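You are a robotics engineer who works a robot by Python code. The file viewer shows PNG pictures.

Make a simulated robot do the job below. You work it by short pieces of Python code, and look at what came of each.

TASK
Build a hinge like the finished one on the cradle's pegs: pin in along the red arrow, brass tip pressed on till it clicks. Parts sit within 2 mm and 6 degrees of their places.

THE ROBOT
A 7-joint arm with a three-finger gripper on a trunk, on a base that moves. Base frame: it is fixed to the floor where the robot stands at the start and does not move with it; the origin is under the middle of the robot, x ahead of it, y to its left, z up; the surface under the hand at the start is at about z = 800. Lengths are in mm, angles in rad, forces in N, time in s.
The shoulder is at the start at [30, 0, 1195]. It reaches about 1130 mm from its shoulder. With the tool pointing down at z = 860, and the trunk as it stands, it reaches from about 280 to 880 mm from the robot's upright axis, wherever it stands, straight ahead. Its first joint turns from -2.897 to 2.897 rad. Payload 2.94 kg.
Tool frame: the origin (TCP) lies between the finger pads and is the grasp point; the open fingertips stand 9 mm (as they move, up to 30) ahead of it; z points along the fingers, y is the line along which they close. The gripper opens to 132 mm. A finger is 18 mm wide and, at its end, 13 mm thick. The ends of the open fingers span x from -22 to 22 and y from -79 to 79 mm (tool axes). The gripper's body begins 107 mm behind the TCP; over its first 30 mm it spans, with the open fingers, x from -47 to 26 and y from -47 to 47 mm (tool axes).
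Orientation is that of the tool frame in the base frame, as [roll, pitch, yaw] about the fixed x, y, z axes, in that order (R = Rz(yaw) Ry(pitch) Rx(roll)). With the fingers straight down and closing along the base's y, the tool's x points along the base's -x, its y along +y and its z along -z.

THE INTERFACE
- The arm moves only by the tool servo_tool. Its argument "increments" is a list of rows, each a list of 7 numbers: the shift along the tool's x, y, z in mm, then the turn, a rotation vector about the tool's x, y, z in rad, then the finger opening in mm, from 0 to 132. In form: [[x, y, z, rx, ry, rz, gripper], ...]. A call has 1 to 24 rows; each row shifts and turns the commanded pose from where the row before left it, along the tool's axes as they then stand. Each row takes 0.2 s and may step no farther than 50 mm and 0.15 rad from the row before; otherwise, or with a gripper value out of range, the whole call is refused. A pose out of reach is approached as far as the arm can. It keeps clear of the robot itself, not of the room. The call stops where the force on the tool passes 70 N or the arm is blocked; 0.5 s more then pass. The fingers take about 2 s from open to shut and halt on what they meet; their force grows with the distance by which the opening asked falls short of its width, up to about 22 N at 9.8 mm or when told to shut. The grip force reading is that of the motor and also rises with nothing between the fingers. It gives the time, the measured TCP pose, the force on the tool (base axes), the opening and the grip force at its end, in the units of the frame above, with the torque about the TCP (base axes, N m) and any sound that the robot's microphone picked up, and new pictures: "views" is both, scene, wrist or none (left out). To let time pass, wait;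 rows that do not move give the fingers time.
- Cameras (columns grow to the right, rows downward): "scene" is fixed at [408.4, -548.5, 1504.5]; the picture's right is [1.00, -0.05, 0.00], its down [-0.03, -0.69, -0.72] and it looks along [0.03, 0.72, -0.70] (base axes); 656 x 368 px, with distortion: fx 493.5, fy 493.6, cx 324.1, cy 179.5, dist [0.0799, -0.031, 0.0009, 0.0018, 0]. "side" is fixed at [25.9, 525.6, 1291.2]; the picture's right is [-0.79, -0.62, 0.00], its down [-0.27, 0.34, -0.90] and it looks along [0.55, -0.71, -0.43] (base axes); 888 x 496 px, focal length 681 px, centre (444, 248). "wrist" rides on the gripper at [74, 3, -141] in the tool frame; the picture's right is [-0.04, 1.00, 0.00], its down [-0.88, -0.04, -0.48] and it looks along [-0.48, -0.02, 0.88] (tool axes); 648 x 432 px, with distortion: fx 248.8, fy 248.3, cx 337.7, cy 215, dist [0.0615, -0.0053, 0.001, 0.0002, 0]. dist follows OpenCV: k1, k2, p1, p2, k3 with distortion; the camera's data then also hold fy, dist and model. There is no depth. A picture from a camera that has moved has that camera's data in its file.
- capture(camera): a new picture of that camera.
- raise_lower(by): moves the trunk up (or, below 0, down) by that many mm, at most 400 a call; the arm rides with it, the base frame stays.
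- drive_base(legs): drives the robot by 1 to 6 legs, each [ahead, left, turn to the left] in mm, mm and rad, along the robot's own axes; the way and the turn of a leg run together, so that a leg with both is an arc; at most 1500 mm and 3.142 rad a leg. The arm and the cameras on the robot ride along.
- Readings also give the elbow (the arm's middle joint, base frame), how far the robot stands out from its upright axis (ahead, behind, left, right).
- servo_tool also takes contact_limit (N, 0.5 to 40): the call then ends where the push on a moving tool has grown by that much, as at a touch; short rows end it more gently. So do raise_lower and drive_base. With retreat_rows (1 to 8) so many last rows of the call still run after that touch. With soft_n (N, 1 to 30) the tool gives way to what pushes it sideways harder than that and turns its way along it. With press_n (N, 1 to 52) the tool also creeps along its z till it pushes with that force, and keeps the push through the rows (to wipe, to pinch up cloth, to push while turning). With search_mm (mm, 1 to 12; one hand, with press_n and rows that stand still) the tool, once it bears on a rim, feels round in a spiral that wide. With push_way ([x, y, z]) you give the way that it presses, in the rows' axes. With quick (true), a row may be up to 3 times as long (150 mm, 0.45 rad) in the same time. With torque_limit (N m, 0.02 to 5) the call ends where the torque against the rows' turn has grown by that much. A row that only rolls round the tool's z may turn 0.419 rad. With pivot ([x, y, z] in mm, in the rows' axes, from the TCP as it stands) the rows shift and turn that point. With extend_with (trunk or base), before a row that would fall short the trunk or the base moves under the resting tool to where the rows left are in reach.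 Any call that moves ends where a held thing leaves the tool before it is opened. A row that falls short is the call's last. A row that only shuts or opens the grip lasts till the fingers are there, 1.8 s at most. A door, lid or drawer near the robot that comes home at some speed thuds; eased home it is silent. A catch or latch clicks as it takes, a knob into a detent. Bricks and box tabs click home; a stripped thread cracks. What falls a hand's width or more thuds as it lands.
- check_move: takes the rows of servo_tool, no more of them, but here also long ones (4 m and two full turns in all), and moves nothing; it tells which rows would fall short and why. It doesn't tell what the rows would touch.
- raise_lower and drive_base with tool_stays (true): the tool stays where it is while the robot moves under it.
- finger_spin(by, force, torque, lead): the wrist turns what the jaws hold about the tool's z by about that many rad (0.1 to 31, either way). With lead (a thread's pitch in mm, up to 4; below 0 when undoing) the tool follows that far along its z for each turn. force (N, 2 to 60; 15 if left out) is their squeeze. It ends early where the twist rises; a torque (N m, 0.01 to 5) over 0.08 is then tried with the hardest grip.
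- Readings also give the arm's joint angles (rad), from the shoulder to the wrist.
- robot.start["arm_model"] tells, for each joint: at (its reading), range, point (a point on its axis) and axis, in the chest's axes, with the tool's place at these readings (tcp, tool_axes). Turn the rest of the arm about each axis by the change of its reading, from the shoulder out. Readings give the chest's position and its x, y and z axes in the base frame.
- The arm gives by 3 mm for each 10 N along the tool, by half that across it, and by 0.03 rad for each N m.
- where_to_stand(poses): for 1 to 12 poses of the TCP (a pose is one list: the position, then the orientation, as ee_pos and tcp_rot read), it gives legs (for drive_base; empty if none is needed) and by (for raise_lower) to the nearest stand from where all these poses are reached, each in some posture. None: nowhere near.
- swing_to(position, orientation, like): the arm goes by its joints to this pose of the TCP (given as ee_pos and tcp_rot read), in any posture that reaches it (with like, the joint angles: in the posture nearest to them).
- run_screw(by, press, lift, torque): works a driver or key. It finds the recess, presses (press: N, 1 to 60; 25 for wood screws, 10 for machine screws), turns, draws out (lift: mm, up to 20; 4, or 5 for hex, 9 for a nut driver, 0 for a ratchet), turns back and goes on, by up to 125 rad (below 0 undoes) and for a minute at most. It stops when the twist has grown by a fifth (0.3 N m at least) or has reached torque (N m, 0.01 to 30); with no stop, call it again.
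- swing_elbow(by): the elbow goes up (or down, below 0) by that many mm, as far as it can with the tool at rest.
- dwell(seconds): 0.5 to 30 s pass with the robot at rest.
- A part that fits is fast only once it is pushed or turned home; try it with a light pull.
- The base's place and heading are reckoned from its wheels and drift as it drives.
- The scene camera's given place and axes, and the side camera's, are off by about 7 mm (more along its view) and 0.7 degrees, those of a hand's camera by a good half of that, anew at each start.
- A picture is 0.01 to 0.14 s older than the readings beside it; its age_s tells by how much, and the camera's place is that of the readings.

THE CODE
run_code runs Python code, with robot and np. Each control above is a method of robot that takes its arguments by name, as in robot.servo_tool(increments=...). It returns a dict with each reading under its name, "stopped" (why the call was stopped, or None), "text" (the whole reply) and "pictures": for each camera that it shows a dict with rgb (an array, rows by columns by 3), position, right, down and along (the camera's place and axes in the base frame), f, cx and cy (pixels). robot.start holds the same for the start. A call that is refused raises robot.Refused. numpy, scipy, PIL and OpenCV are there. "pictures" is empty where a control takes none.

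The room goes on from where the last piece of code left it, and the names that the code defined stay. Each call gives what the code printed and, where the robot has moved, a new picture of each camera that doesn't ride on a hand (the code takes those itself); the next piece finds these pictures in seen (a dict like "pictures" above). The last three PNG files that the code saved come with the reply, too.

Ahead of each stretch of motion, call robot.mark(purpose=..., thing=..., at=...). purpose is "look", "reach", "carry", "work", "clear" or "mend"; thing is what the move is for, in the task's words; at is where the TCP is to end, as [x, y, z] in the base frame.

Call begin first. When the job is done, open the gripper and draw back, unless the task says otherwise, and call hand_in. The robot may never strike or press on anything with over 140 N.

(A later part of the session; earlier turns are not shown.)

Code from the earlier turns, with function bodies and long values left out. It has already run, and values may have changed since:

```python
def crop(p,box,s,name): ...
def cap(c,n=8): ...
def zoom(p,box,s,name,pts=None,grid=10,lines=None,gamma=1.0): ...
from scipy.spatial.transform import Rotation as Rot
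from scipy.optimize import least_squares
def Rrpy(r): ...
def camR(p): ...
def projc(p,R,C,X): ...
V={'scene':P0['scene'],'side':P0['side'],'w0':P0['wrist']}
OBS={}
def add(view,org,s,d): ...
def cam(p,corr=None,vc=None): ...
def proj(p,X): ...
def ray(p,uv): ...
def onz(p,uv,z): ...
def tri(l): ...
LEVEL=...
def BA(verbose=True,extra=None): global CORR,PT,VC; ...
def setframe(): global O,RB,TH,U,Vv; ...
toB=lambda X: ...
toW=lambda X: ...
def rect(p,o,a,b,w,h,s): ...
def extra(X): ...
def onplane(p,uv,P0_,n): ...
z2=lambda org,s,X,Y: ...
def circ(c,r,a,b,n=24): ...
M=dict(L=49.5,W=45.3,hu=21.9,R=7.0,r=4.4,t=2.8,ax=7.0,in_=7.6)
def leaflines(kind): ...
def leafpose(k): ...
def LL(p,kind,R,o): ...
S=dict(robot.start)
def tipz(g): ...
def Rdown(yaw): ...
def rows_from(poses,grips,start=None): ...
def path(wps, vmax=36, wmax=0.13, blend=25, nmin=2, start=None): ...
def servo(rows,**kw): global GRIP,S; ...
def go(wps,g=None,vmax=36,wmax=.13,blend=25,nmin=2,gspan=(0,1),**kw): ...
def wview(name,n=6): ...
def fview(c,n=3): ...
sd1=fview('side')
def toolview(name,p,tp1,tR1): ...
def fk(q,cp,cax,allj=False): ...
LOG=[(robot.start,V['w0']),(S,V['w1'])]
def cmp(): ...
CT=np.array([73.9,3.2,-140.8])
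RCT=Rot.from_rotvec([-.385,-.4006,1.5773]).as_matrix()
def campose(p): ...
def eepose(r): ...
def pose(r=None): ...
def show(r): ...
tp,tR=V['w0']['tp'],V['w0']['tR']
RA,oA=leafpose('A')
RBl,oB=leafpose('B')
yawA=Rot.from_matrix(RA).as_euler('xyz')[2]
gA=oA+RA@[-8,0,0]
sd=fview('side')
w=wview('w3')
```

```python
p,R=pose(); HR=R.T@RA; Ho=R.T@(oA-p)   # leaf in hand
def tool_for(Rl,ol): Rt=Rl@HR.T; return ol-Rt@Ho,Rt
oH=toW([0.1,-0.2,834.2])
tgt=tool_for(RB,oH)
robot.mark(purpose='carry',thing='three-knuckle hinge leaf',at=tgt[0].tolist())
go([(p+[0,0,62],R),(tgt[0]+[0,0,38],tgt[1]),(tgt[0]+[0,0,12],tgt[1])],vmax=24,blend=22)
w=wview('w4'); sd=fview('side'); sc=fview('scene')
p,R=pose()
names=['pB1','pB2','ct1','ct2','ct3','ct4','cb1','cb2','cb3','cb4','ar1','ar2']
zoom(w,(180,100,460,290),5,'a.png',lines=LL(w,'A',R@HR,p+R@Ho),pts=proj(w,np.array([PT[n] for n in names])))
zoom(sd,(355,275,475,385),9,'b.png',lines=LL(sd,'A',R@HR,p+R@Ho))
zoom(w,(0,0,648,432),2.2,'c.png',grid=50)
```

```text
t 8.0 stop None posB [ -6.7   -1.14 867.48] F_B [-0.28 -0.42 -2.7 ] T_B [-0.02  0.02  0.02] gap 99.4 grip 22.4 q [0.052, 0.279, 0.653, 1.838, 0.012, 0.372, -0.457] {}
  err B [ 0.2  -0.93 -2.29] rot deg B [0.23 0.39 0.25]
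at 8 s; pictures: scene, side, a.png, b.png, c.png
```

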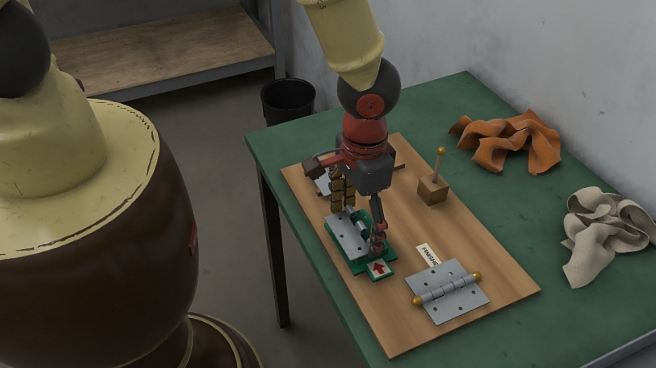

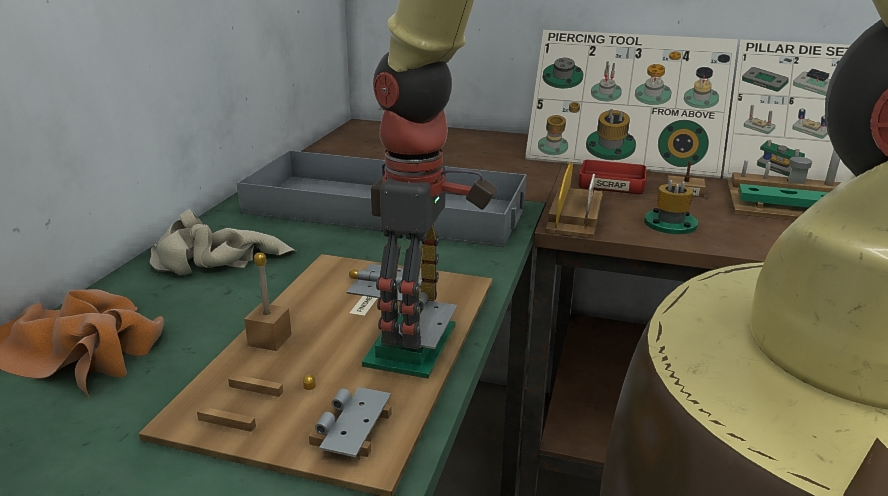

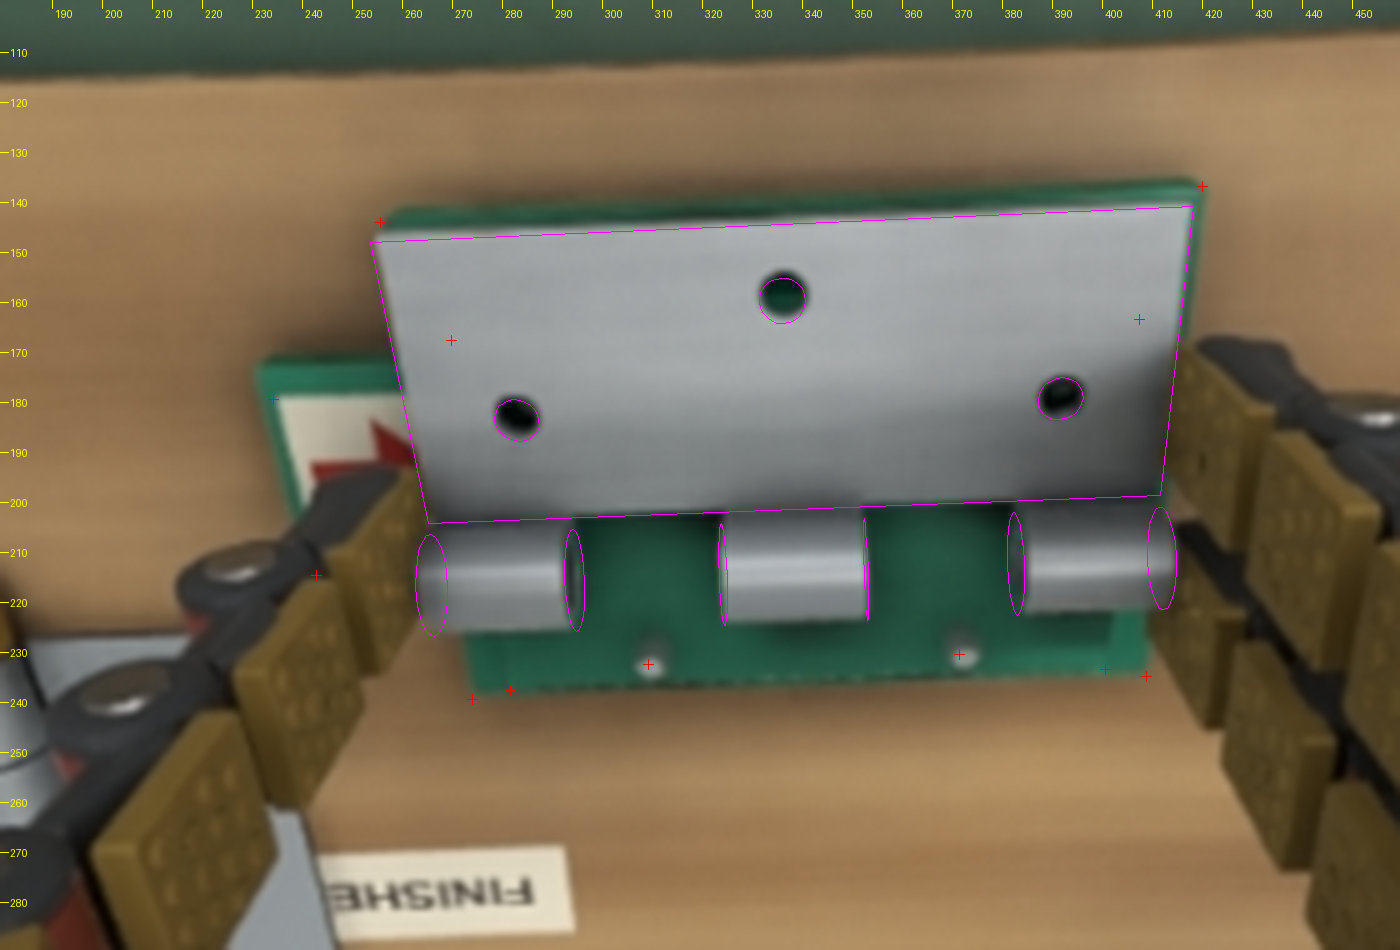

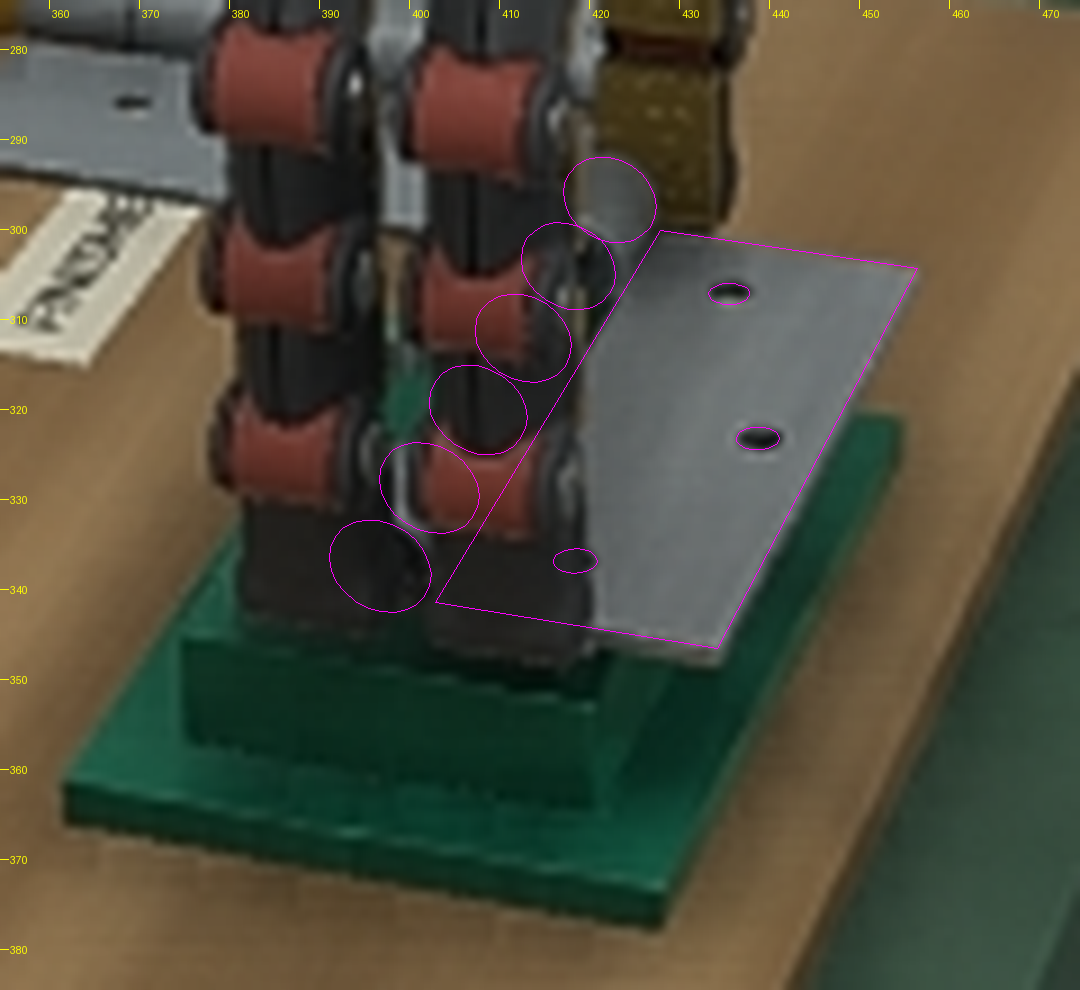

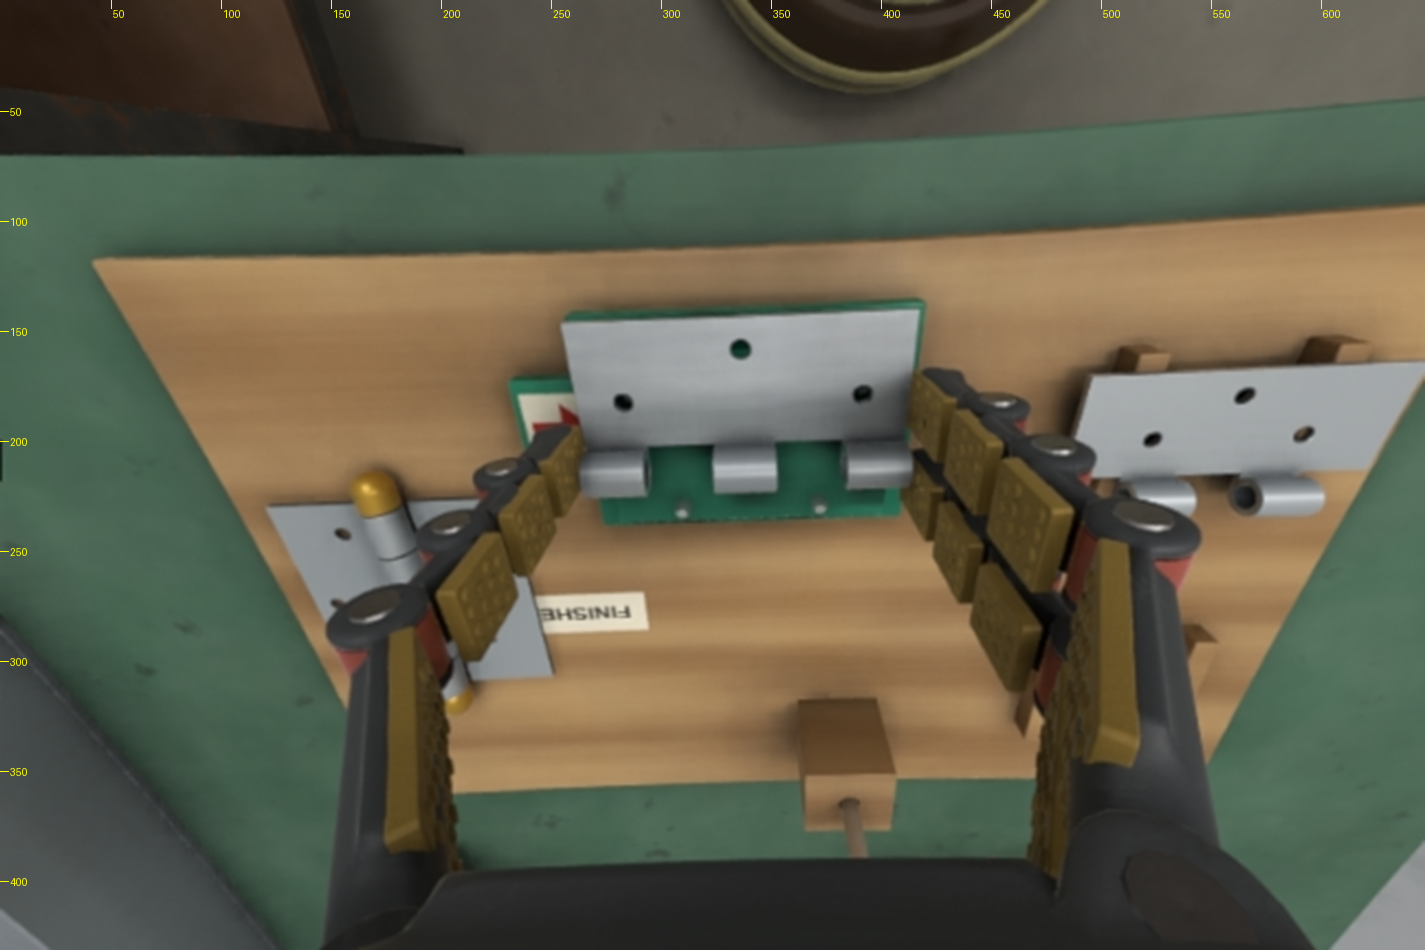

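```python
from scipy.ndimage import map_coordinates, gaussian_filter
def samp(p,uv):
    a=p['f32']; return np.stack([map_coordinates(a[...,c],[uv[...,1],uv[...,0]],order=3,mode='nearest') for c in range(3)],-1)
def edges(p,uv,nrm,rng=2.):
    t=np.arange(-rng-.5,rng+.51,.1); I=samp(p,uv[:,None]+t[None,:,None]*nrm[:,None])
    g=np.linalg.norm(I[:,10:]-I[:,:-10],axis=2); k=g.argmax(1); ok=(k>0)&(k<g.shape[1]-1)
    return t[5:-5][k],g.max(1)*ok
def holec(p,X,r=3.0,uv0=None):
    c=proj(p,X)[0]; e=proj(p,circ(X,r,[1,0,0],[0,1,0],32)); tg=e[1:]-e[:-1]; e=(e[1:]+e[:-1])/2-c
    n=np.c_[tg[:,1],-tg[:,0]]; n/=np.linalg.norm(n,axis=1)[:,None]; n*=np.sign((n*e).sum(1))[:,None]
    if uv0 is not None: c=np.array(uv0,float)
    for it in range(3):
        d,g=edges(p,c+e,n,1.8); A=np.c_[n,np.ones(len(n))][g>3]; x=np.linalg.lstsq(A,d[g>3],rcond=None)[0]; c=c+x[:2]
    return c,r*(1+x[2]/np.linalg.norm(e,axis=1).mean())
for v,ns in [('w4',['Fh4','Bh1','Bh2','Bh3']),('w1',['Fh1','Fh2','Fh3','Fh4','Fh5','Fh6','Ah1','Ah2','Ah3','Bh1']),('w2',['Ah1','Ah2','Ah3'])]:
    for n in ns:
        c,r=holec(V[v],PT[n]); print(v,n,c,round(r,2),c-OBS.get((v,n),proj(V[v],PT[n])[0])); OBS[(v,n)]=c
add('w4',(0,0),2.2,dict(b1=(92,261),Fc4=(267,506),Bc1=(1091,375),Fc2=(552,676),k1=(804,774),k2=(896,772),k3=(891,829),k4=(806,830)))
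add('w4',(180,100),5,dict(qB1=(650,667),qB2=(965,658),ar1=(277,397)))
add('w1',(280,0),5.5,dict(qB1=(207,263.5),qB2=(631.5,259)))
for n in ['A1','A2','B1','B2']: OBS[('w0','q'+n)]=OBS.pop(('w0','p'+n))
add('side',(295,255),8,dict(qA2=(988,700),qB1=(841,454),qB2=(735,611),qA1=(1128,457)))
LEVEL.append(['qA1','qA2','qB1','qB2']); LEVEL.append(['k1','k2','k3','k4','phole'])
s=BA(True,extra)
for n in ['b1','ct1','ct2','ct3','ct4','pA1','pA2','pB1','pB2','qA1','qA2','qB1','qB2','k1','k2','k3','k4','phole']: print(n,toB(PT[n]))
```

```text
w4 Fh4 [155.58 242.52] 2.84 [ 0.91 -0.88]
w4 Bh1 [523.69 199.53] 2.69 [-0.17 -0.74]
w4 Bh2 [565.64 179.63] 2.79 [-0.39 -0.62]
w4 Bh3 [592.31 197.05] 2.87 [-0.61 -0.9 ]
w1 Fh1 [196.89 103.23] 2.98 [0.06 0.23]
w1 Fh2 [223.71 135.14] 2.86 [0.21 0.14]
w1 Fh3 [212.84 163.09] 2.94 [0.17 0.09]
w1 Fh4 [131.81  84.05] 2.96 [0.14 0.22]
w1 Fh5 [131.62 133.73] 2.88 [0.12 0.06]
w1 Fh6 [166.09 175.76] 2.9 [0.09 0.1 ]
w1 Ah1 [295.61 162.49] 2.98 [-0.07  0.08]
w1 Ah2 [335.13 144.  ] 2.98 [0.18 0.13]
w1 Ah3 [376.4  159.44] 2.94 [0.17 0.13]
w1 Bh1 [582.52  14.09] 2.91 [0.52 0.5 ]
w2 Ah1 [283.1  183.62] 3.04 [-0.1   0.22]
w2 Ah2 [336.87 159.16] 3.02 [ 0.17 -0.14]
w2 Ah3 [392.76 179.44] 3.04 [0.26 0.34]
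scene [-0.1   5.79 -2.38] [-0.88 -0.15  0.13]
side [ 7.11 -1.65 -2.45] [-0.22 -0.01 -0.59]
wrist [-0.27 -2.54  6.11] [ 0.21 -0.04 -0.06]
scene rms 0.27 [] 
side rms 0.28 [] 
side1 rms 0.03 [] 
w0 rms 0.26 [] (array([ 0.05,  0.04, -0.27]), array([ 0.29,  0.5 , -0.29]))
w1 rms 0.20 [] (array([-0.18, -0.12, -0.06]), array([-0.31,  0.73,  0.04]))
w2 rms 0.11 [] (array([ 0.02,  0.04, -0.07]), array([ 0.08, -0.03,  0.1 ]))
w4 rms 0.37 [] (array([0.1 , 0.01, 0.45]), array([-0.02, -1.21,  0.18]))
b1 [ -59.37 -204.35  807.55]
ct1 [-28.98 -47.24 833.94]
ct2 [-28.28  47.25 833.94]
ct3 [ 28.49  47.27 833.79]
ct4 [ 28.56 -47.46 833.95]
pA1 [-22.05 -36.08 837.87]
pA2 [-21.94  36.05 837.8 ]
pB1 [ 22.27 -24.1  837.79]
pB2 [ 22.26  23.98 837.8 ]
qA1 [-21.99 -36.32 840.32]
qA2 [-21.91  35.75 840.3 ]
qB1 [ 22.11 -24.16 840.3 ]
qB2 [ 22.25  23.96 840.36]
k1 [155.16  19.55 847.55]
k2 [155.08  59.07 847.6 ]
k3 [194.67  59.65 848.09]
k4 [194.76  20.09 847.92]
phole [175.64  39.62 848.1 ]
at 8 s; pictures: none, as the robot has not moved
```

```python
def fitleaf(views,kind,R0,o0,segs,holes,prior=(1.,.02)):
    # views: list of (picture, weight, use_holes idx, use segs idx)
    R,o=R0,o0; h=36 if kind=='A' else 24; H=np.array([[-22.05,-h,3],[-36.9,0,3],[-22.05,h,3]])
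    for it in range(3):
        D=[];E=[]
        for (p,wt),hs,sg in zip(views,holes,segs):
            for i in hs: D.append((p,wt,H[i],holec(p,R@H[i]+o)[0]))
            for a,b in sg:
                X=np.linspace(a,b,12); uv=proj(p,X@R.T+o); t=uv[-1]-uv[0]; n=np.tile(np.array([t[1],-t[0]])/np.linalg.norm(t),(12,1))
                d,g=edges(p,uv,n); k=g>4; E.append((p,wt,X[k],(uv+d[:,None]*n)[k],n[k]))
        def f(x):
            Rx=Rot.from_rotvec(x[3:]).as_matrix()@R0; ox=o0+x[:3]
            return np.concatenate([(proj(p,Rx@X+ox)[0]-c)*wt/.15 for p,wt,X,c in D]+[((proj(p,X@Rx.T+ox)-uv)*n).sum(1)*wt/.8 for p,wt,X,uv,n in E if len(X)]+[x[:3]/prior[0],x[3:]/prior[1]])
        s=least_squares(f,np.zeros(6),x_scale=[1,1,1,.01,.01,.01]); R=Rot.from_rotvec(s.x[3:]).as_matrix()@R0; o=o0+s.x[:3]
    print('fit shift B',s.x[:3]@RB,'deg',np.degrees(s.x[3:])@RB,'hole res px',s.fun[:2*len(D)]*.15)
    print('  holes B',toB(H@R.T+o).tolist().__repr__() if 0 else toB(H@R.T+o),'axis',toB(o),'rot',np.degrees(Rot.from_matrix(RB.T@R).as_euler('xyz')))
    return R,o
p,R=pose()
outer=([-46,-45,3],[-46,45,3]); e1=([-44,-50,3],[-26,-50,3]); e2=([-44,50,3],[-33,50,3])
R1,o1=fitleaf([(w,1),(sd,.6),(sc,.6)],'A',R@HR,p+R@Ho,[[outer,e1,e2],[],[]],[[0,1,2],[0,1],[0,1,2]])
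zoom(sc,(315,195,405,285),10,'a.png',lines=LL(sc,'A',R1,o1))
zoom(w,(230,125,430,245),7,'b.png',lines=LL(w,'A',R1,o1),pts=proj(w,np.array([PT['qB1'],PT['qB2']])))
print([toB(onz(w,OBS[('w4',n)],840.3)) for n in ['qB1','qB2']])
```

```text
fit shift B [-0.1  -0.05 -1.14] deg [-0.19  0.14 -0.18] hole res px [-0.12  0.   -0.06 -0.06  0.17  0.07  0.07 -0.04 -0.04  0.27  0.01  0.09 -0.01  0.   -0.12  0.07]
  holes B [[-21.93 -37.09 845.89]
 [-36.83  -1.11 846.06]
 [-22.02  34.91 845.95]] axis [  0.05  -1.06 842.72] rot [0.04 0.52 0.07]
[array([ 21.51, -23.97, 840.3 ]), array([ 21.81,  24.14, 840.3 ])]
at 8 s; pictures: a.png, b.png
```

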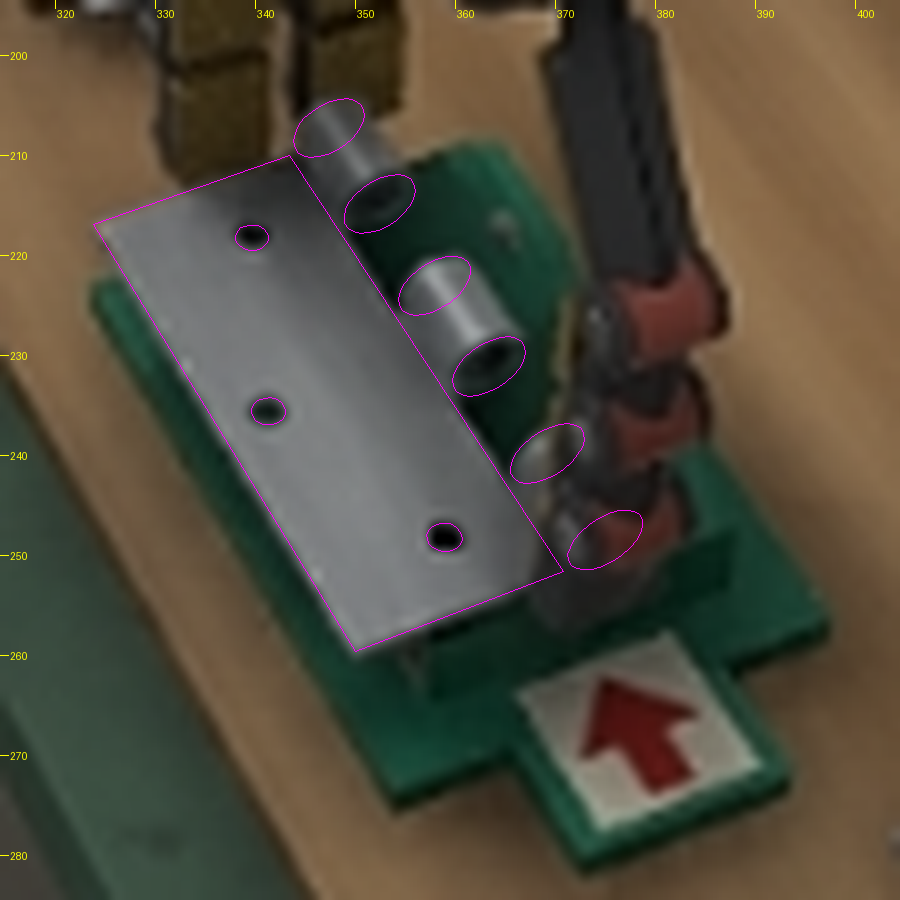

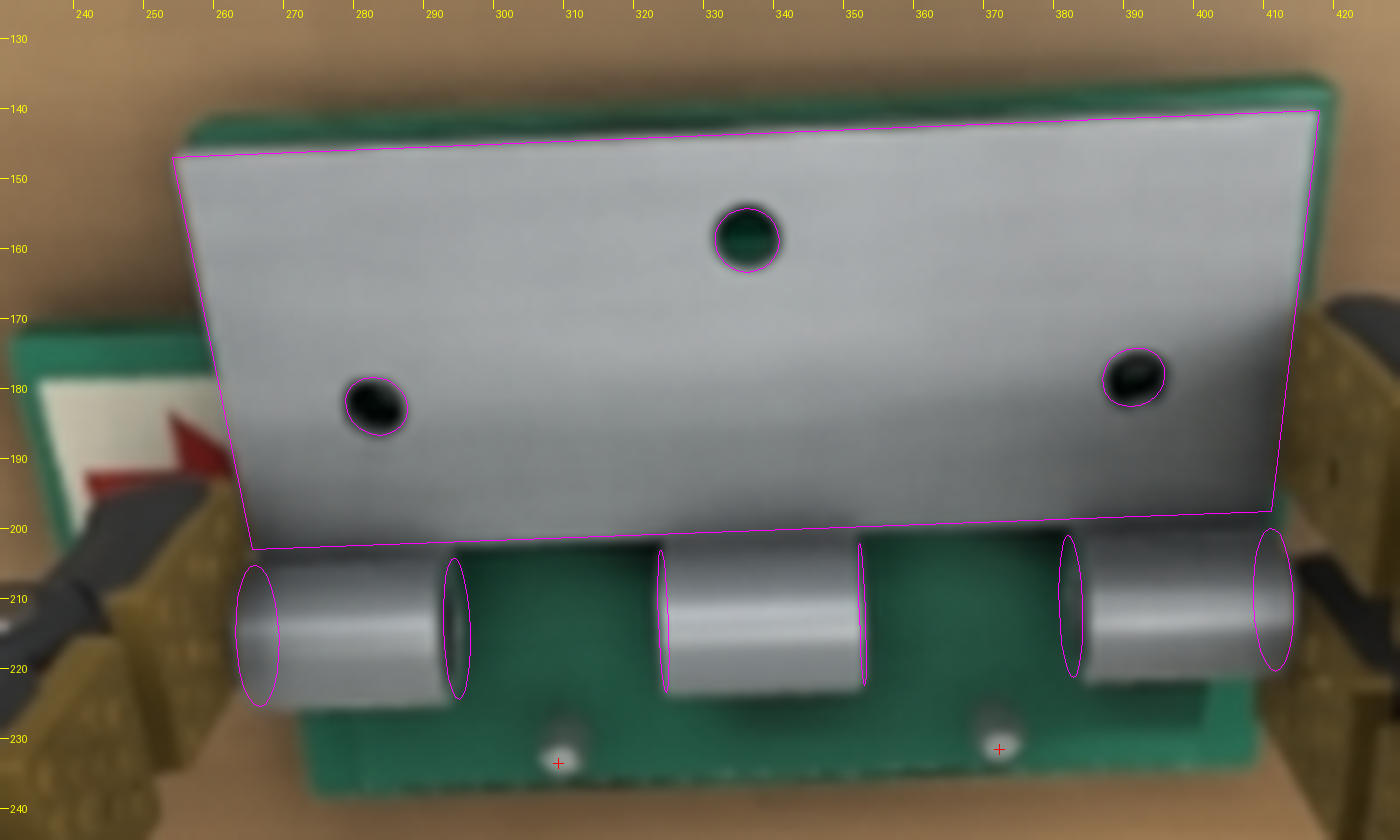

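```python
p,R=pose(); HR=R.T@R1; Ho=R.T@(o1-p)
zs=[842.0,841.2,840,838.5,837,835.5,834.2,833.2,832.4]
ps=[tool_for(RB,toW([-0.05,0.0,z])) for z in zs]
robot.mark(purpose='carry',thing='three-knuckle hinge leaf',at=ps[-3][0].tolist())
servo(rows_from(ps,[88]*len(ps)),contact_limit=4)
print(S['text'])
w=wview('w5'); sd=fview('side'); sc=fview('scene'); p,R=pose()
print(toB(p+R@Ho))
zoom(w,(230,125,430,245),7,'b.png',lines=LL(w,'A',R@HR,p+R@Ho)[:7],pts=proj(w,np.array([PT[n] for n in ['qB1','qB2']])))
zoom(sd,(355,275,475,385),9,'a.png')
```

```text
t 10.1 stop None posB [ -6.7   -0.03 859.41] F_B [-0.62  1.66 -0.4 ] T_B [0.   0.03 0.  ] gap 100.0 grip 22.1 q [0.056, 0.288, 0.667, 1.836, 0.038, 0.339, -0.475] {}
time: 10.1
ee_pos: [487.7, -20.9, 860.4]
tcp_rot: [3.135, 0.013, -2.757]
wrist_force: [-1.2, 1.3, -0.4]
ft_torque: [-0.01, 0.03, 0.0]
finger_gap: 100.0
grip_force: 22.1
joint angles: [0.056, 0.288, 0.667, 1.836, 0.038, 0.339, -0.475]
elbow: [300.3, -17.0, 1503.9]
joints allow a turn about the tool's z of: [3.491, -2.443]
trunk travel left (down, up): [-259.0, 281.0]
robot x, y, heading: [-1.1, 0.7, 0.002]
stands out: [538.0, 270.0, 272.0, 270.0]
chest position: [5.8, 0.8, 1193.4]
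chest axes: [[1.0, 0.0, -0.0042], [0.0, 1.0, -0.0009], [0.0042, 0.0009, 1.0]]
[  0.43   0.05 834.75]
at 10 s; pictures: scene, side, b.png, a.png
```

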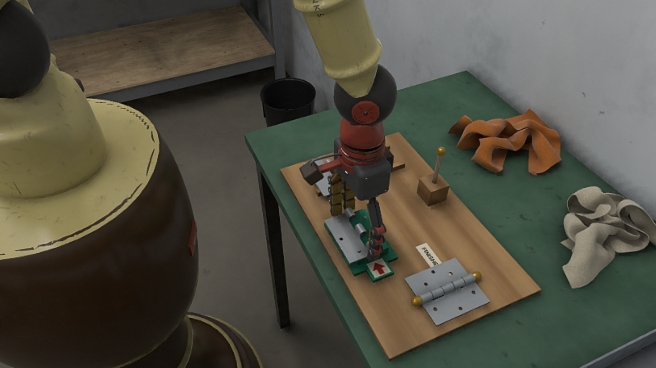

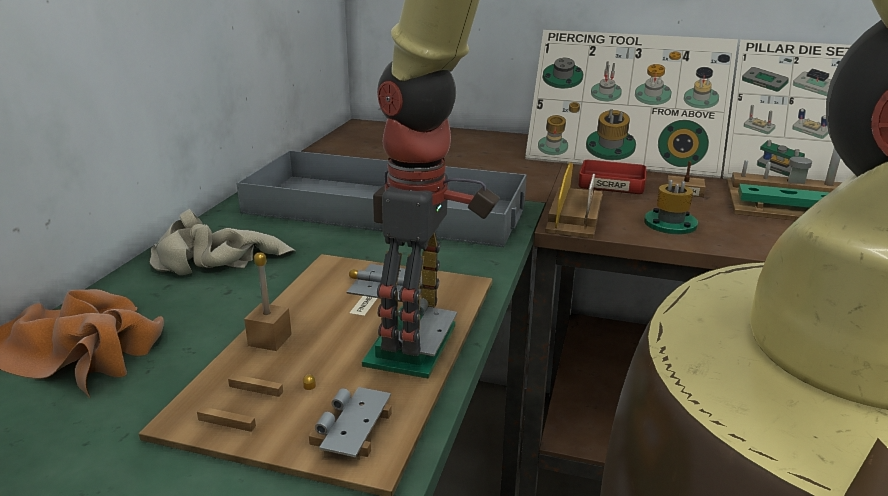

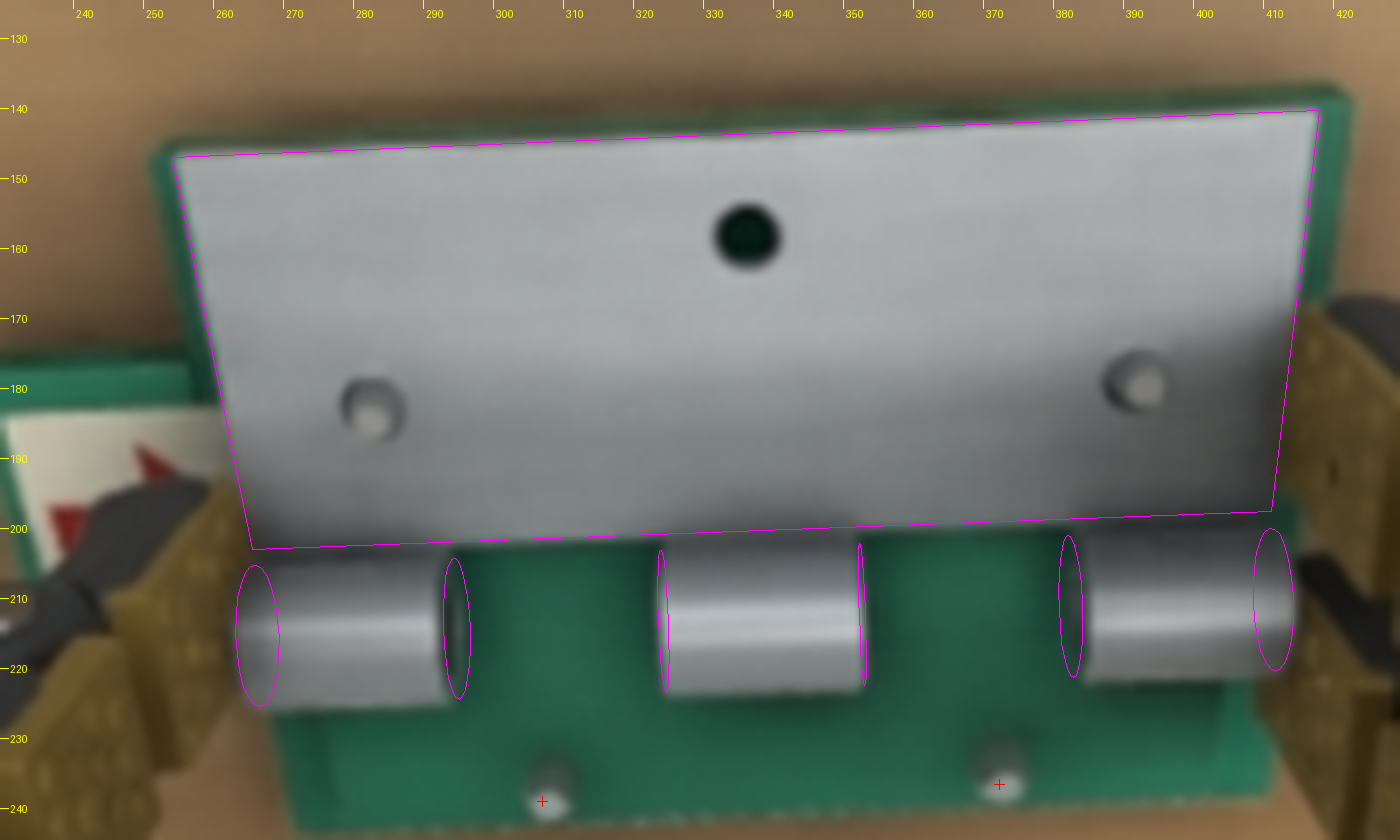

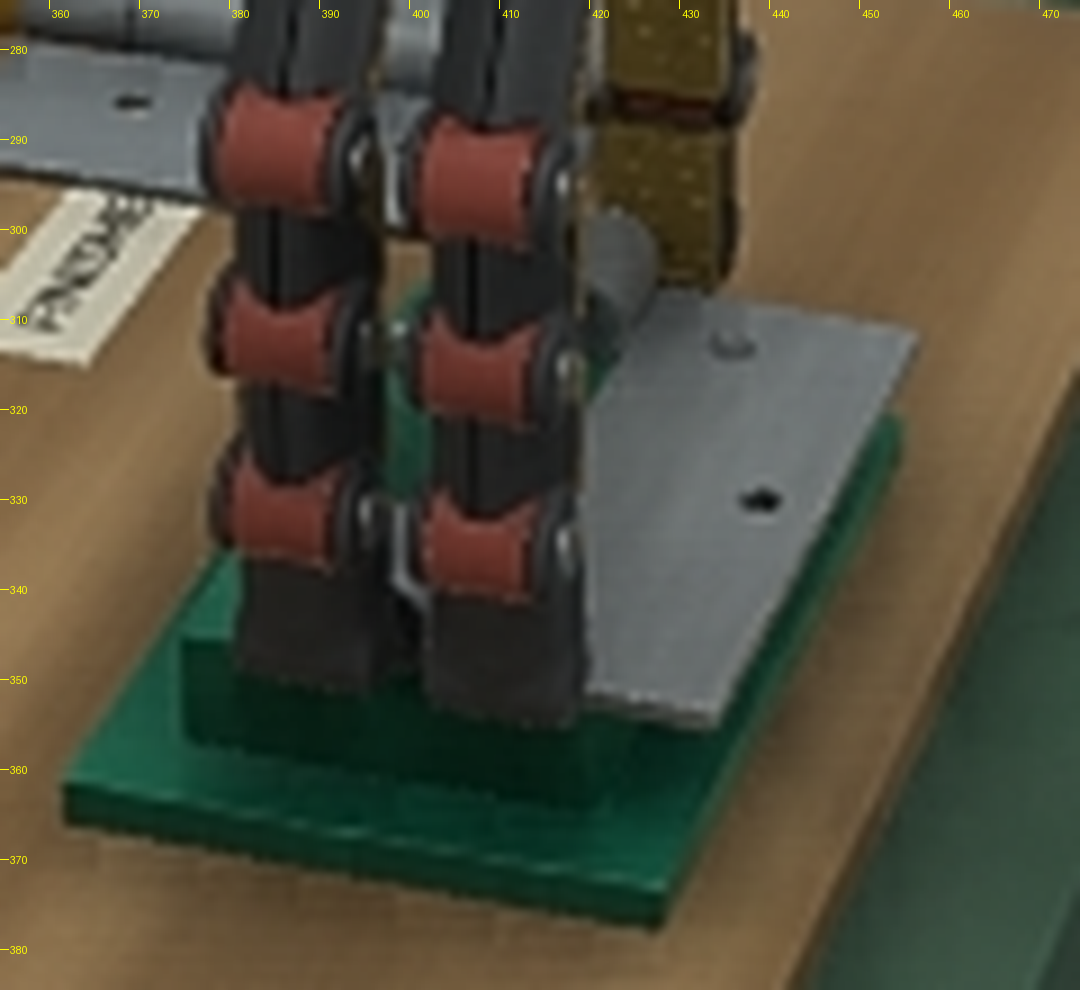

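```python
servo([[0,0,1,0,0,0,88],[0,0,.8,0,0,0,88],[0,0,.6,0,0,0,88]],contact_limit=4)
p,R=pose(); print(toB(p+R@Ho),np.degrees(Rot.from_matrix(RB.T@R@HR).as_euler('xyz')))
w=wview('w6')
zoom(w,(230,125,430,245),7,'b.png',lines=LL(w,'A',R@HR,p+R@Ho)[:7],pts=proj(w,np.array([PT[n] for n in ['qB1','qB2']])))
```

```text
t 11.3 stop stopped in row 3: the force on the tool changed by as much as was asked; the commanded pose now lies on the row's line, as far along as the tool got posB [ -6.8   -0.   859.34] F_B [0.23 1.09 0.2 ] T_B [-0.05 -0.02  0.01] gap 100.0 grip 21.9 q [0.056, 0.288, 0.667, 1.836, 0.035, 0.337, -0.473] {'stopped in row 3': "the force on the tool changed by as much as was asked; the commanded pose now lies on the row's line, as far along as the tool got"}
[  0.34   0.05 834.69] [ 0.11 -0.37 -0.4 ]
at 11 s; pictures: scene, side, b.png
```

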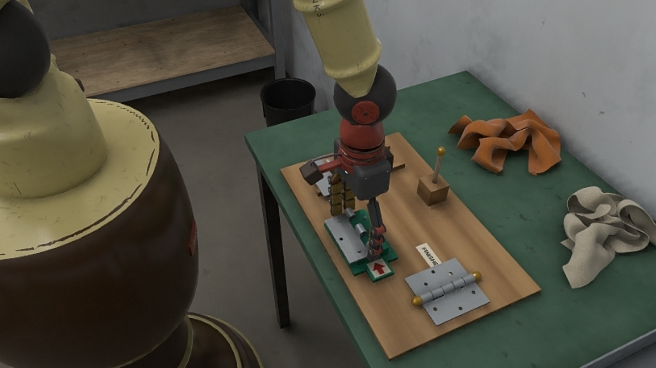

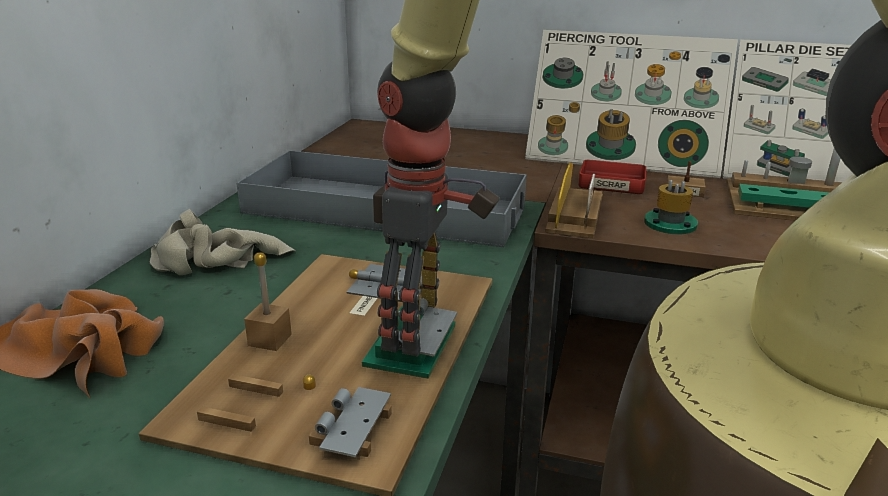

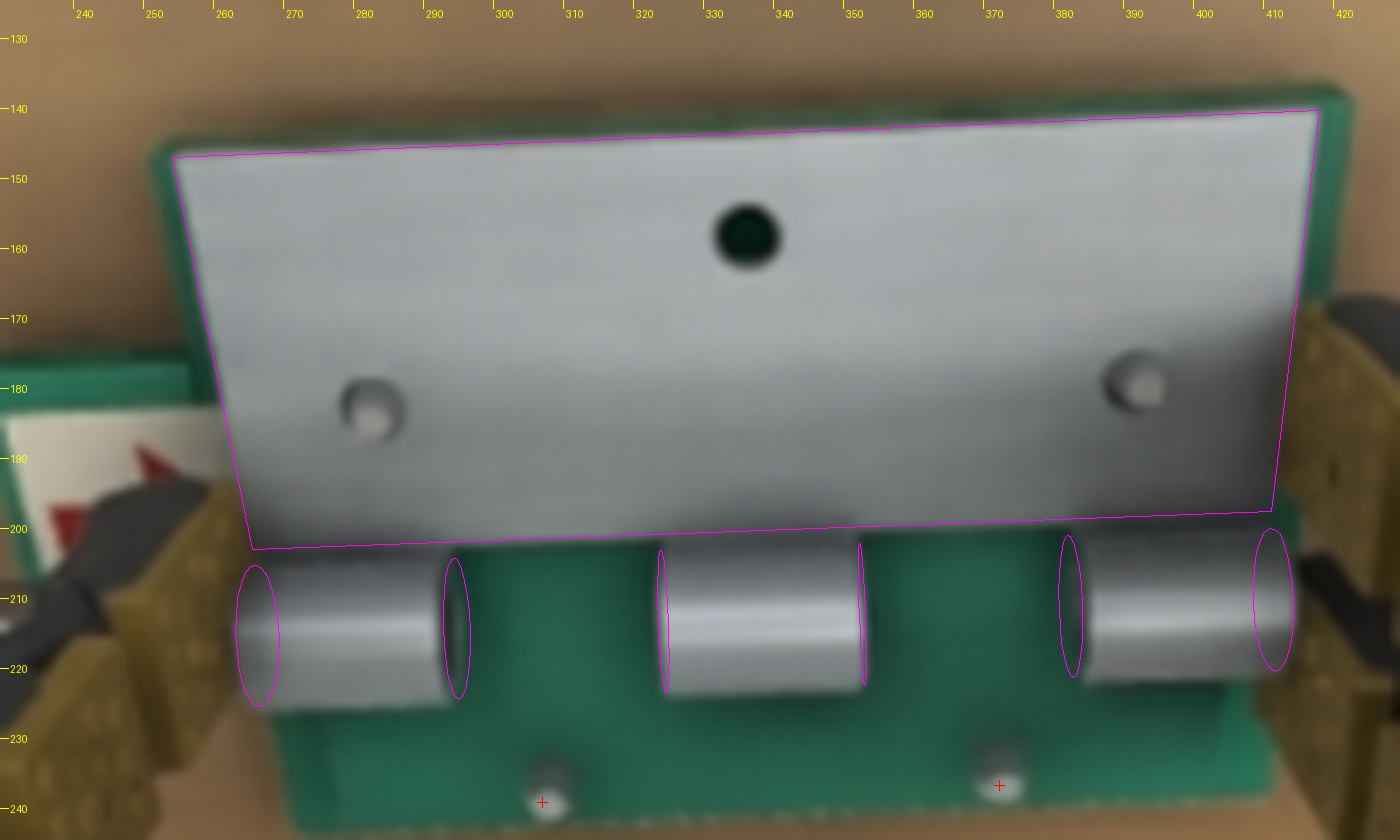

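```python
p,R=pose()
robot.mark(purpose='clear',thing='three-knuckle hinge leaf',at=(p+[0,0,35]).tolist())
servo([[0,0,0,0,0,0,113]])
RBl,oB=leafpose('B'); yawB=Rot.from_matrix(RBl).as_euler('xyz')[2]
gB=oB+RBl@[-31,0,0]; gB[2]=839.5
print(toB(oB),np.degrees(yawB))
robot.mark(purpose='reach',thing='two-knuckle hinge leaf',at=gB.tolist())
go([(p+[0,0,42],R),(gB+[0,0,56],Rdown(yawB)),(gB,Rdown(yawB))],g=113,vmax=28,blend=20)
w=wview('w7'); sd=fview('side'); sc=fview('scene')
zoom(w,(60,120,480,290),3.5,'a.png',lines=LL(w,'B',RBl,oB))
zoom(sc,(315,195,405,285),10,'b.png',lines=LL(sc,'A',RB,toW([0.1,0,834.2])))
```

```text
t 12.3 stop None posB [ -6.98  -0.37 858.86] F_B [-0.24  0.21  0.1 ] T_B [ 0.01 -0.03  0.01] gap 113.7 grip 0.1 q [0.056, 0.288, 0.668, 1.836, 0.033, 0.337, -0.469] {'mean force': [0.01, 0.54, 0.41]}
[ 30.45 164.77 820.5 ] 22.08925345706686
t 15.0 stop None posB [  1.89 165.13 839.33] F_B [0.39 0.16 0.8 ] T_B [ 0.01 -0.   -0.01] gap 113.7 grip 0.1 q [-0.321, 0.267, 0.719, 1.888, 0.01, 0.257, -0.077] {}
  err B [ 2.44  0.28 -0.17] rot deg B [ 0.03 -0.1   0.09]
at 15 s; pictures: scene, side, a.png, b.png
```

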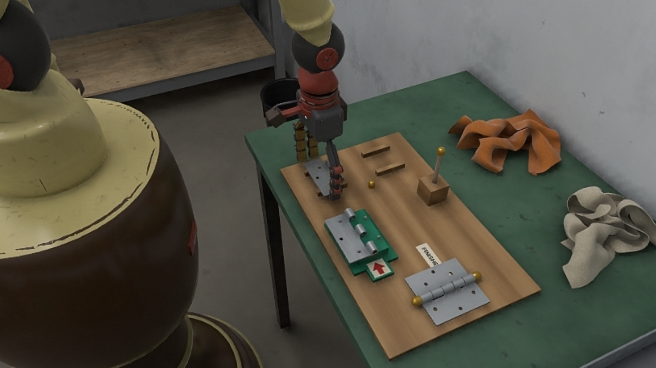

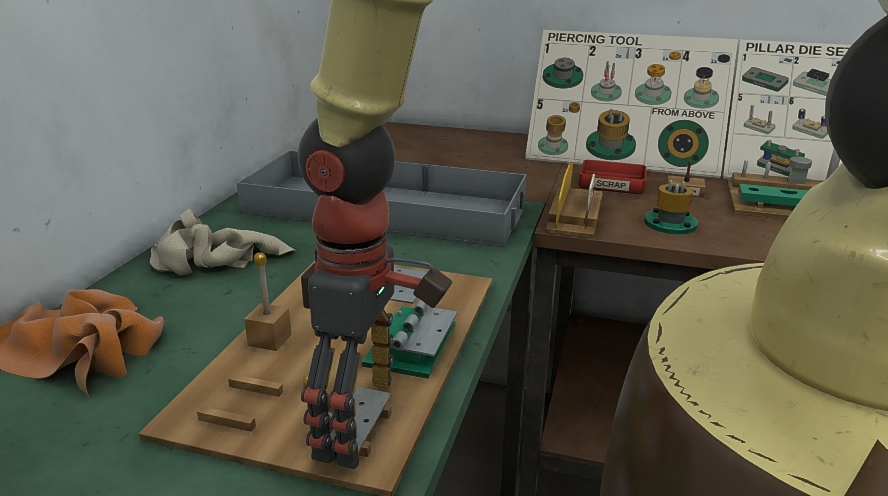

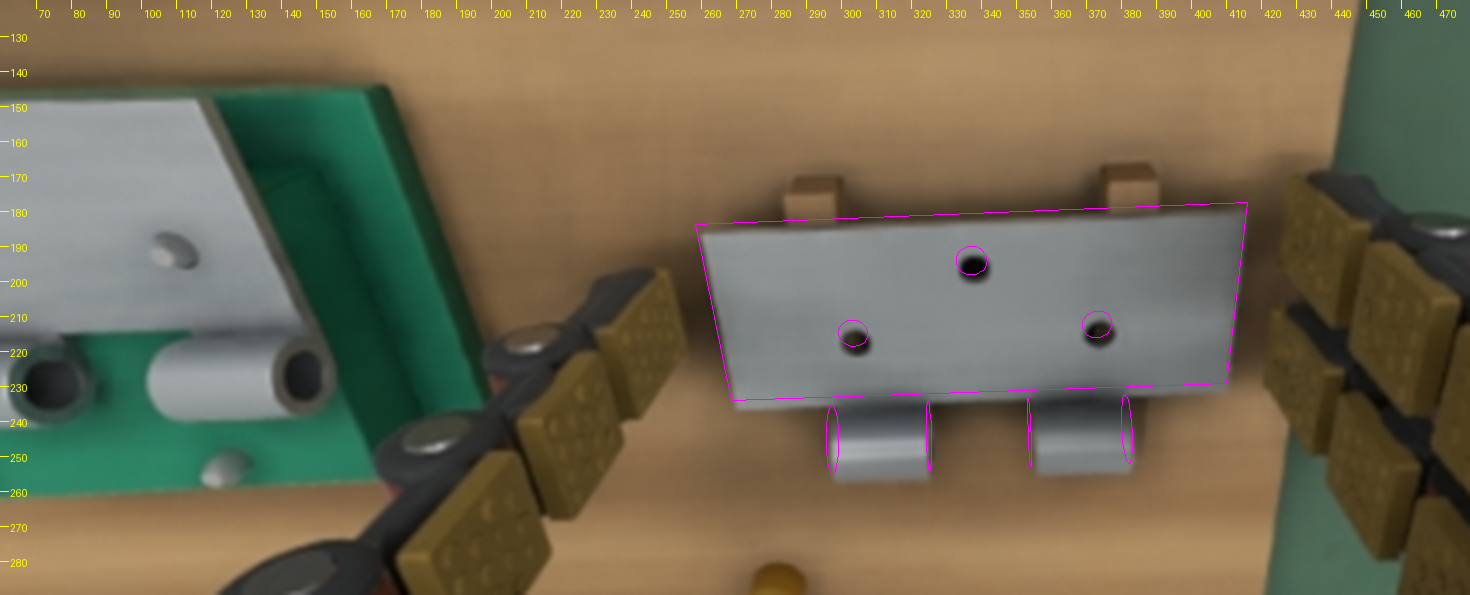

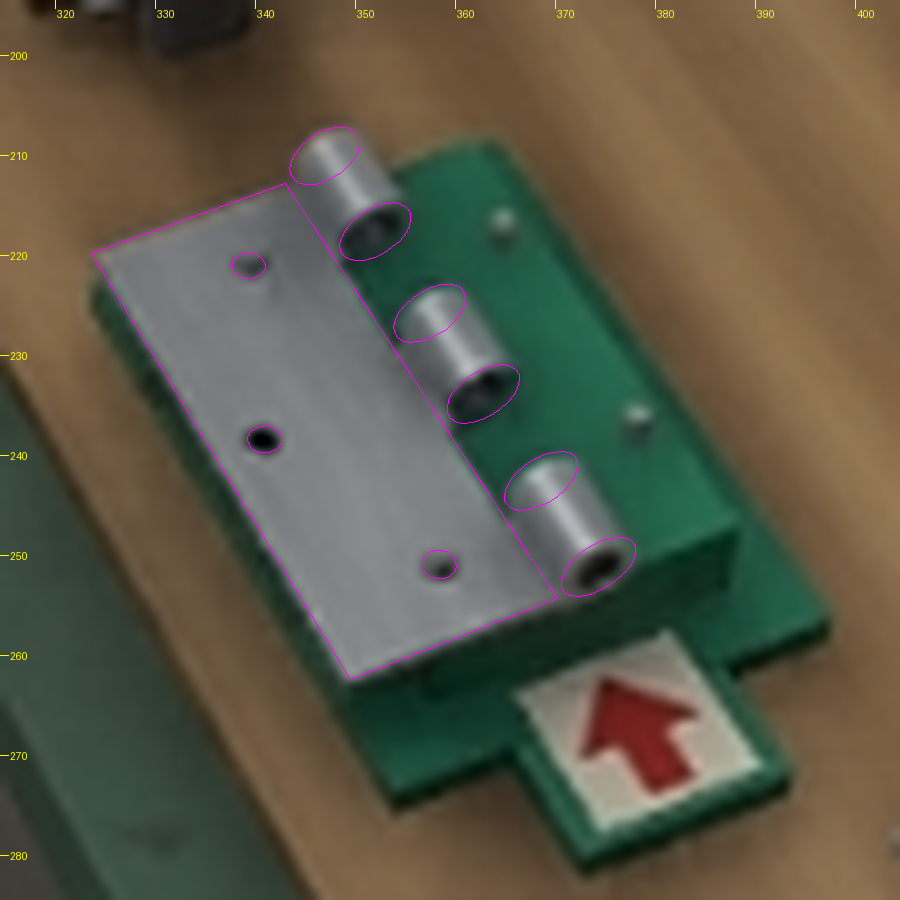

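```python
outer=([-46,-45,3],[-46,45,3]); inner=([-7.6,-8,3],[-7.6,8,3]); i1=([-7.6,-46,3],[-7.6,-34,3]); i2=([-7.6,34,3],[-7.6,46,3])
R1,o1=fitleaf([(w,1)],'B',RBl,oB+1.7*U+.4*Vv,[[outer,inner,i1,i2]],[[0,1,2]],prior=(1,.005))
servo([[1.0,0,0,0,0,0,104],[0,0,0,0,0,0,88]])
w=wview('w8')
R2,o2=fitleaf([(w,1)],'B',R1,o1,[[outer,inner,i1,i2]],[[0,1,2]],prior=(1,.005))
p,R=pose(); HR=R.T@R2; Ho=R.T@(o2-p); print(Ho)
zoom(w,(200,140,480,290),5,'a.png',lines=LL(w,'B',R2,o2))
RH_B=RB@Rot.from_euler('z',np.pi).as_matrix()
tgt=tool_for(RH_B,toW([0.1,0,834.2]))
wps=[(p+[0,0,55],R),((p+tgt[0])/2*[1,1,0]+[0,0,905],Rdown(yawB-np.pi/2)),(tgt[0]+[0,0,45],tgt[1]),(tgt[0]+[0,0,19],tgt[1])]
ps=path(wps,vmax=26,wmax=.145,blend=20); print(len(ps))
print(robot.check_move(increments=rows_from(wps,[88]*4))['text'])
```

```text
fit shift B [0.41 0.07 0.19] deg [-0.04 -0.11  0.02] hole res px [-0.07 -0.03 -0.   -0.04  0.07 -0.09]
  holes B [[ 10.44 141.29 823.67]
 [ -4.35 165.32 823.62]
 [ 10.55 189.29 823.64]] axis [ 32.55 165.24 820.7 ] rot [-0.04 -0.11 -0.13]
t 16.4 stop None posB [ -1.26 165.72 838.9 ] F_B [ 0.37 -0.15  0.3 ] T_B [ 0.06  0.03 -0.02] gap 100.2 grip 22.3 q [-0.321, 0.265, 0.721, 1.892, 0.007, 0.257, -0.072] {}
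fit shift B [-1.64  0.33 -0.7 ] deg [-0.01 -0.15  0.05] hole res px [-0.06 -0.07 -0.03 -0.12  0.08 -0.09]
  holes B [[  8.81 141.61 822.92]
 [ -6.   165.63 822.83]
 [  8.88 189.61 822.88]] axis [ 30.91 165.58 820.  ] rot [-0.05 -0.27 -0.08]
[-32.17  -0.1   18.9 ]
27
every row is in reach
at 16 s; pictures: scene, side, a.png
```

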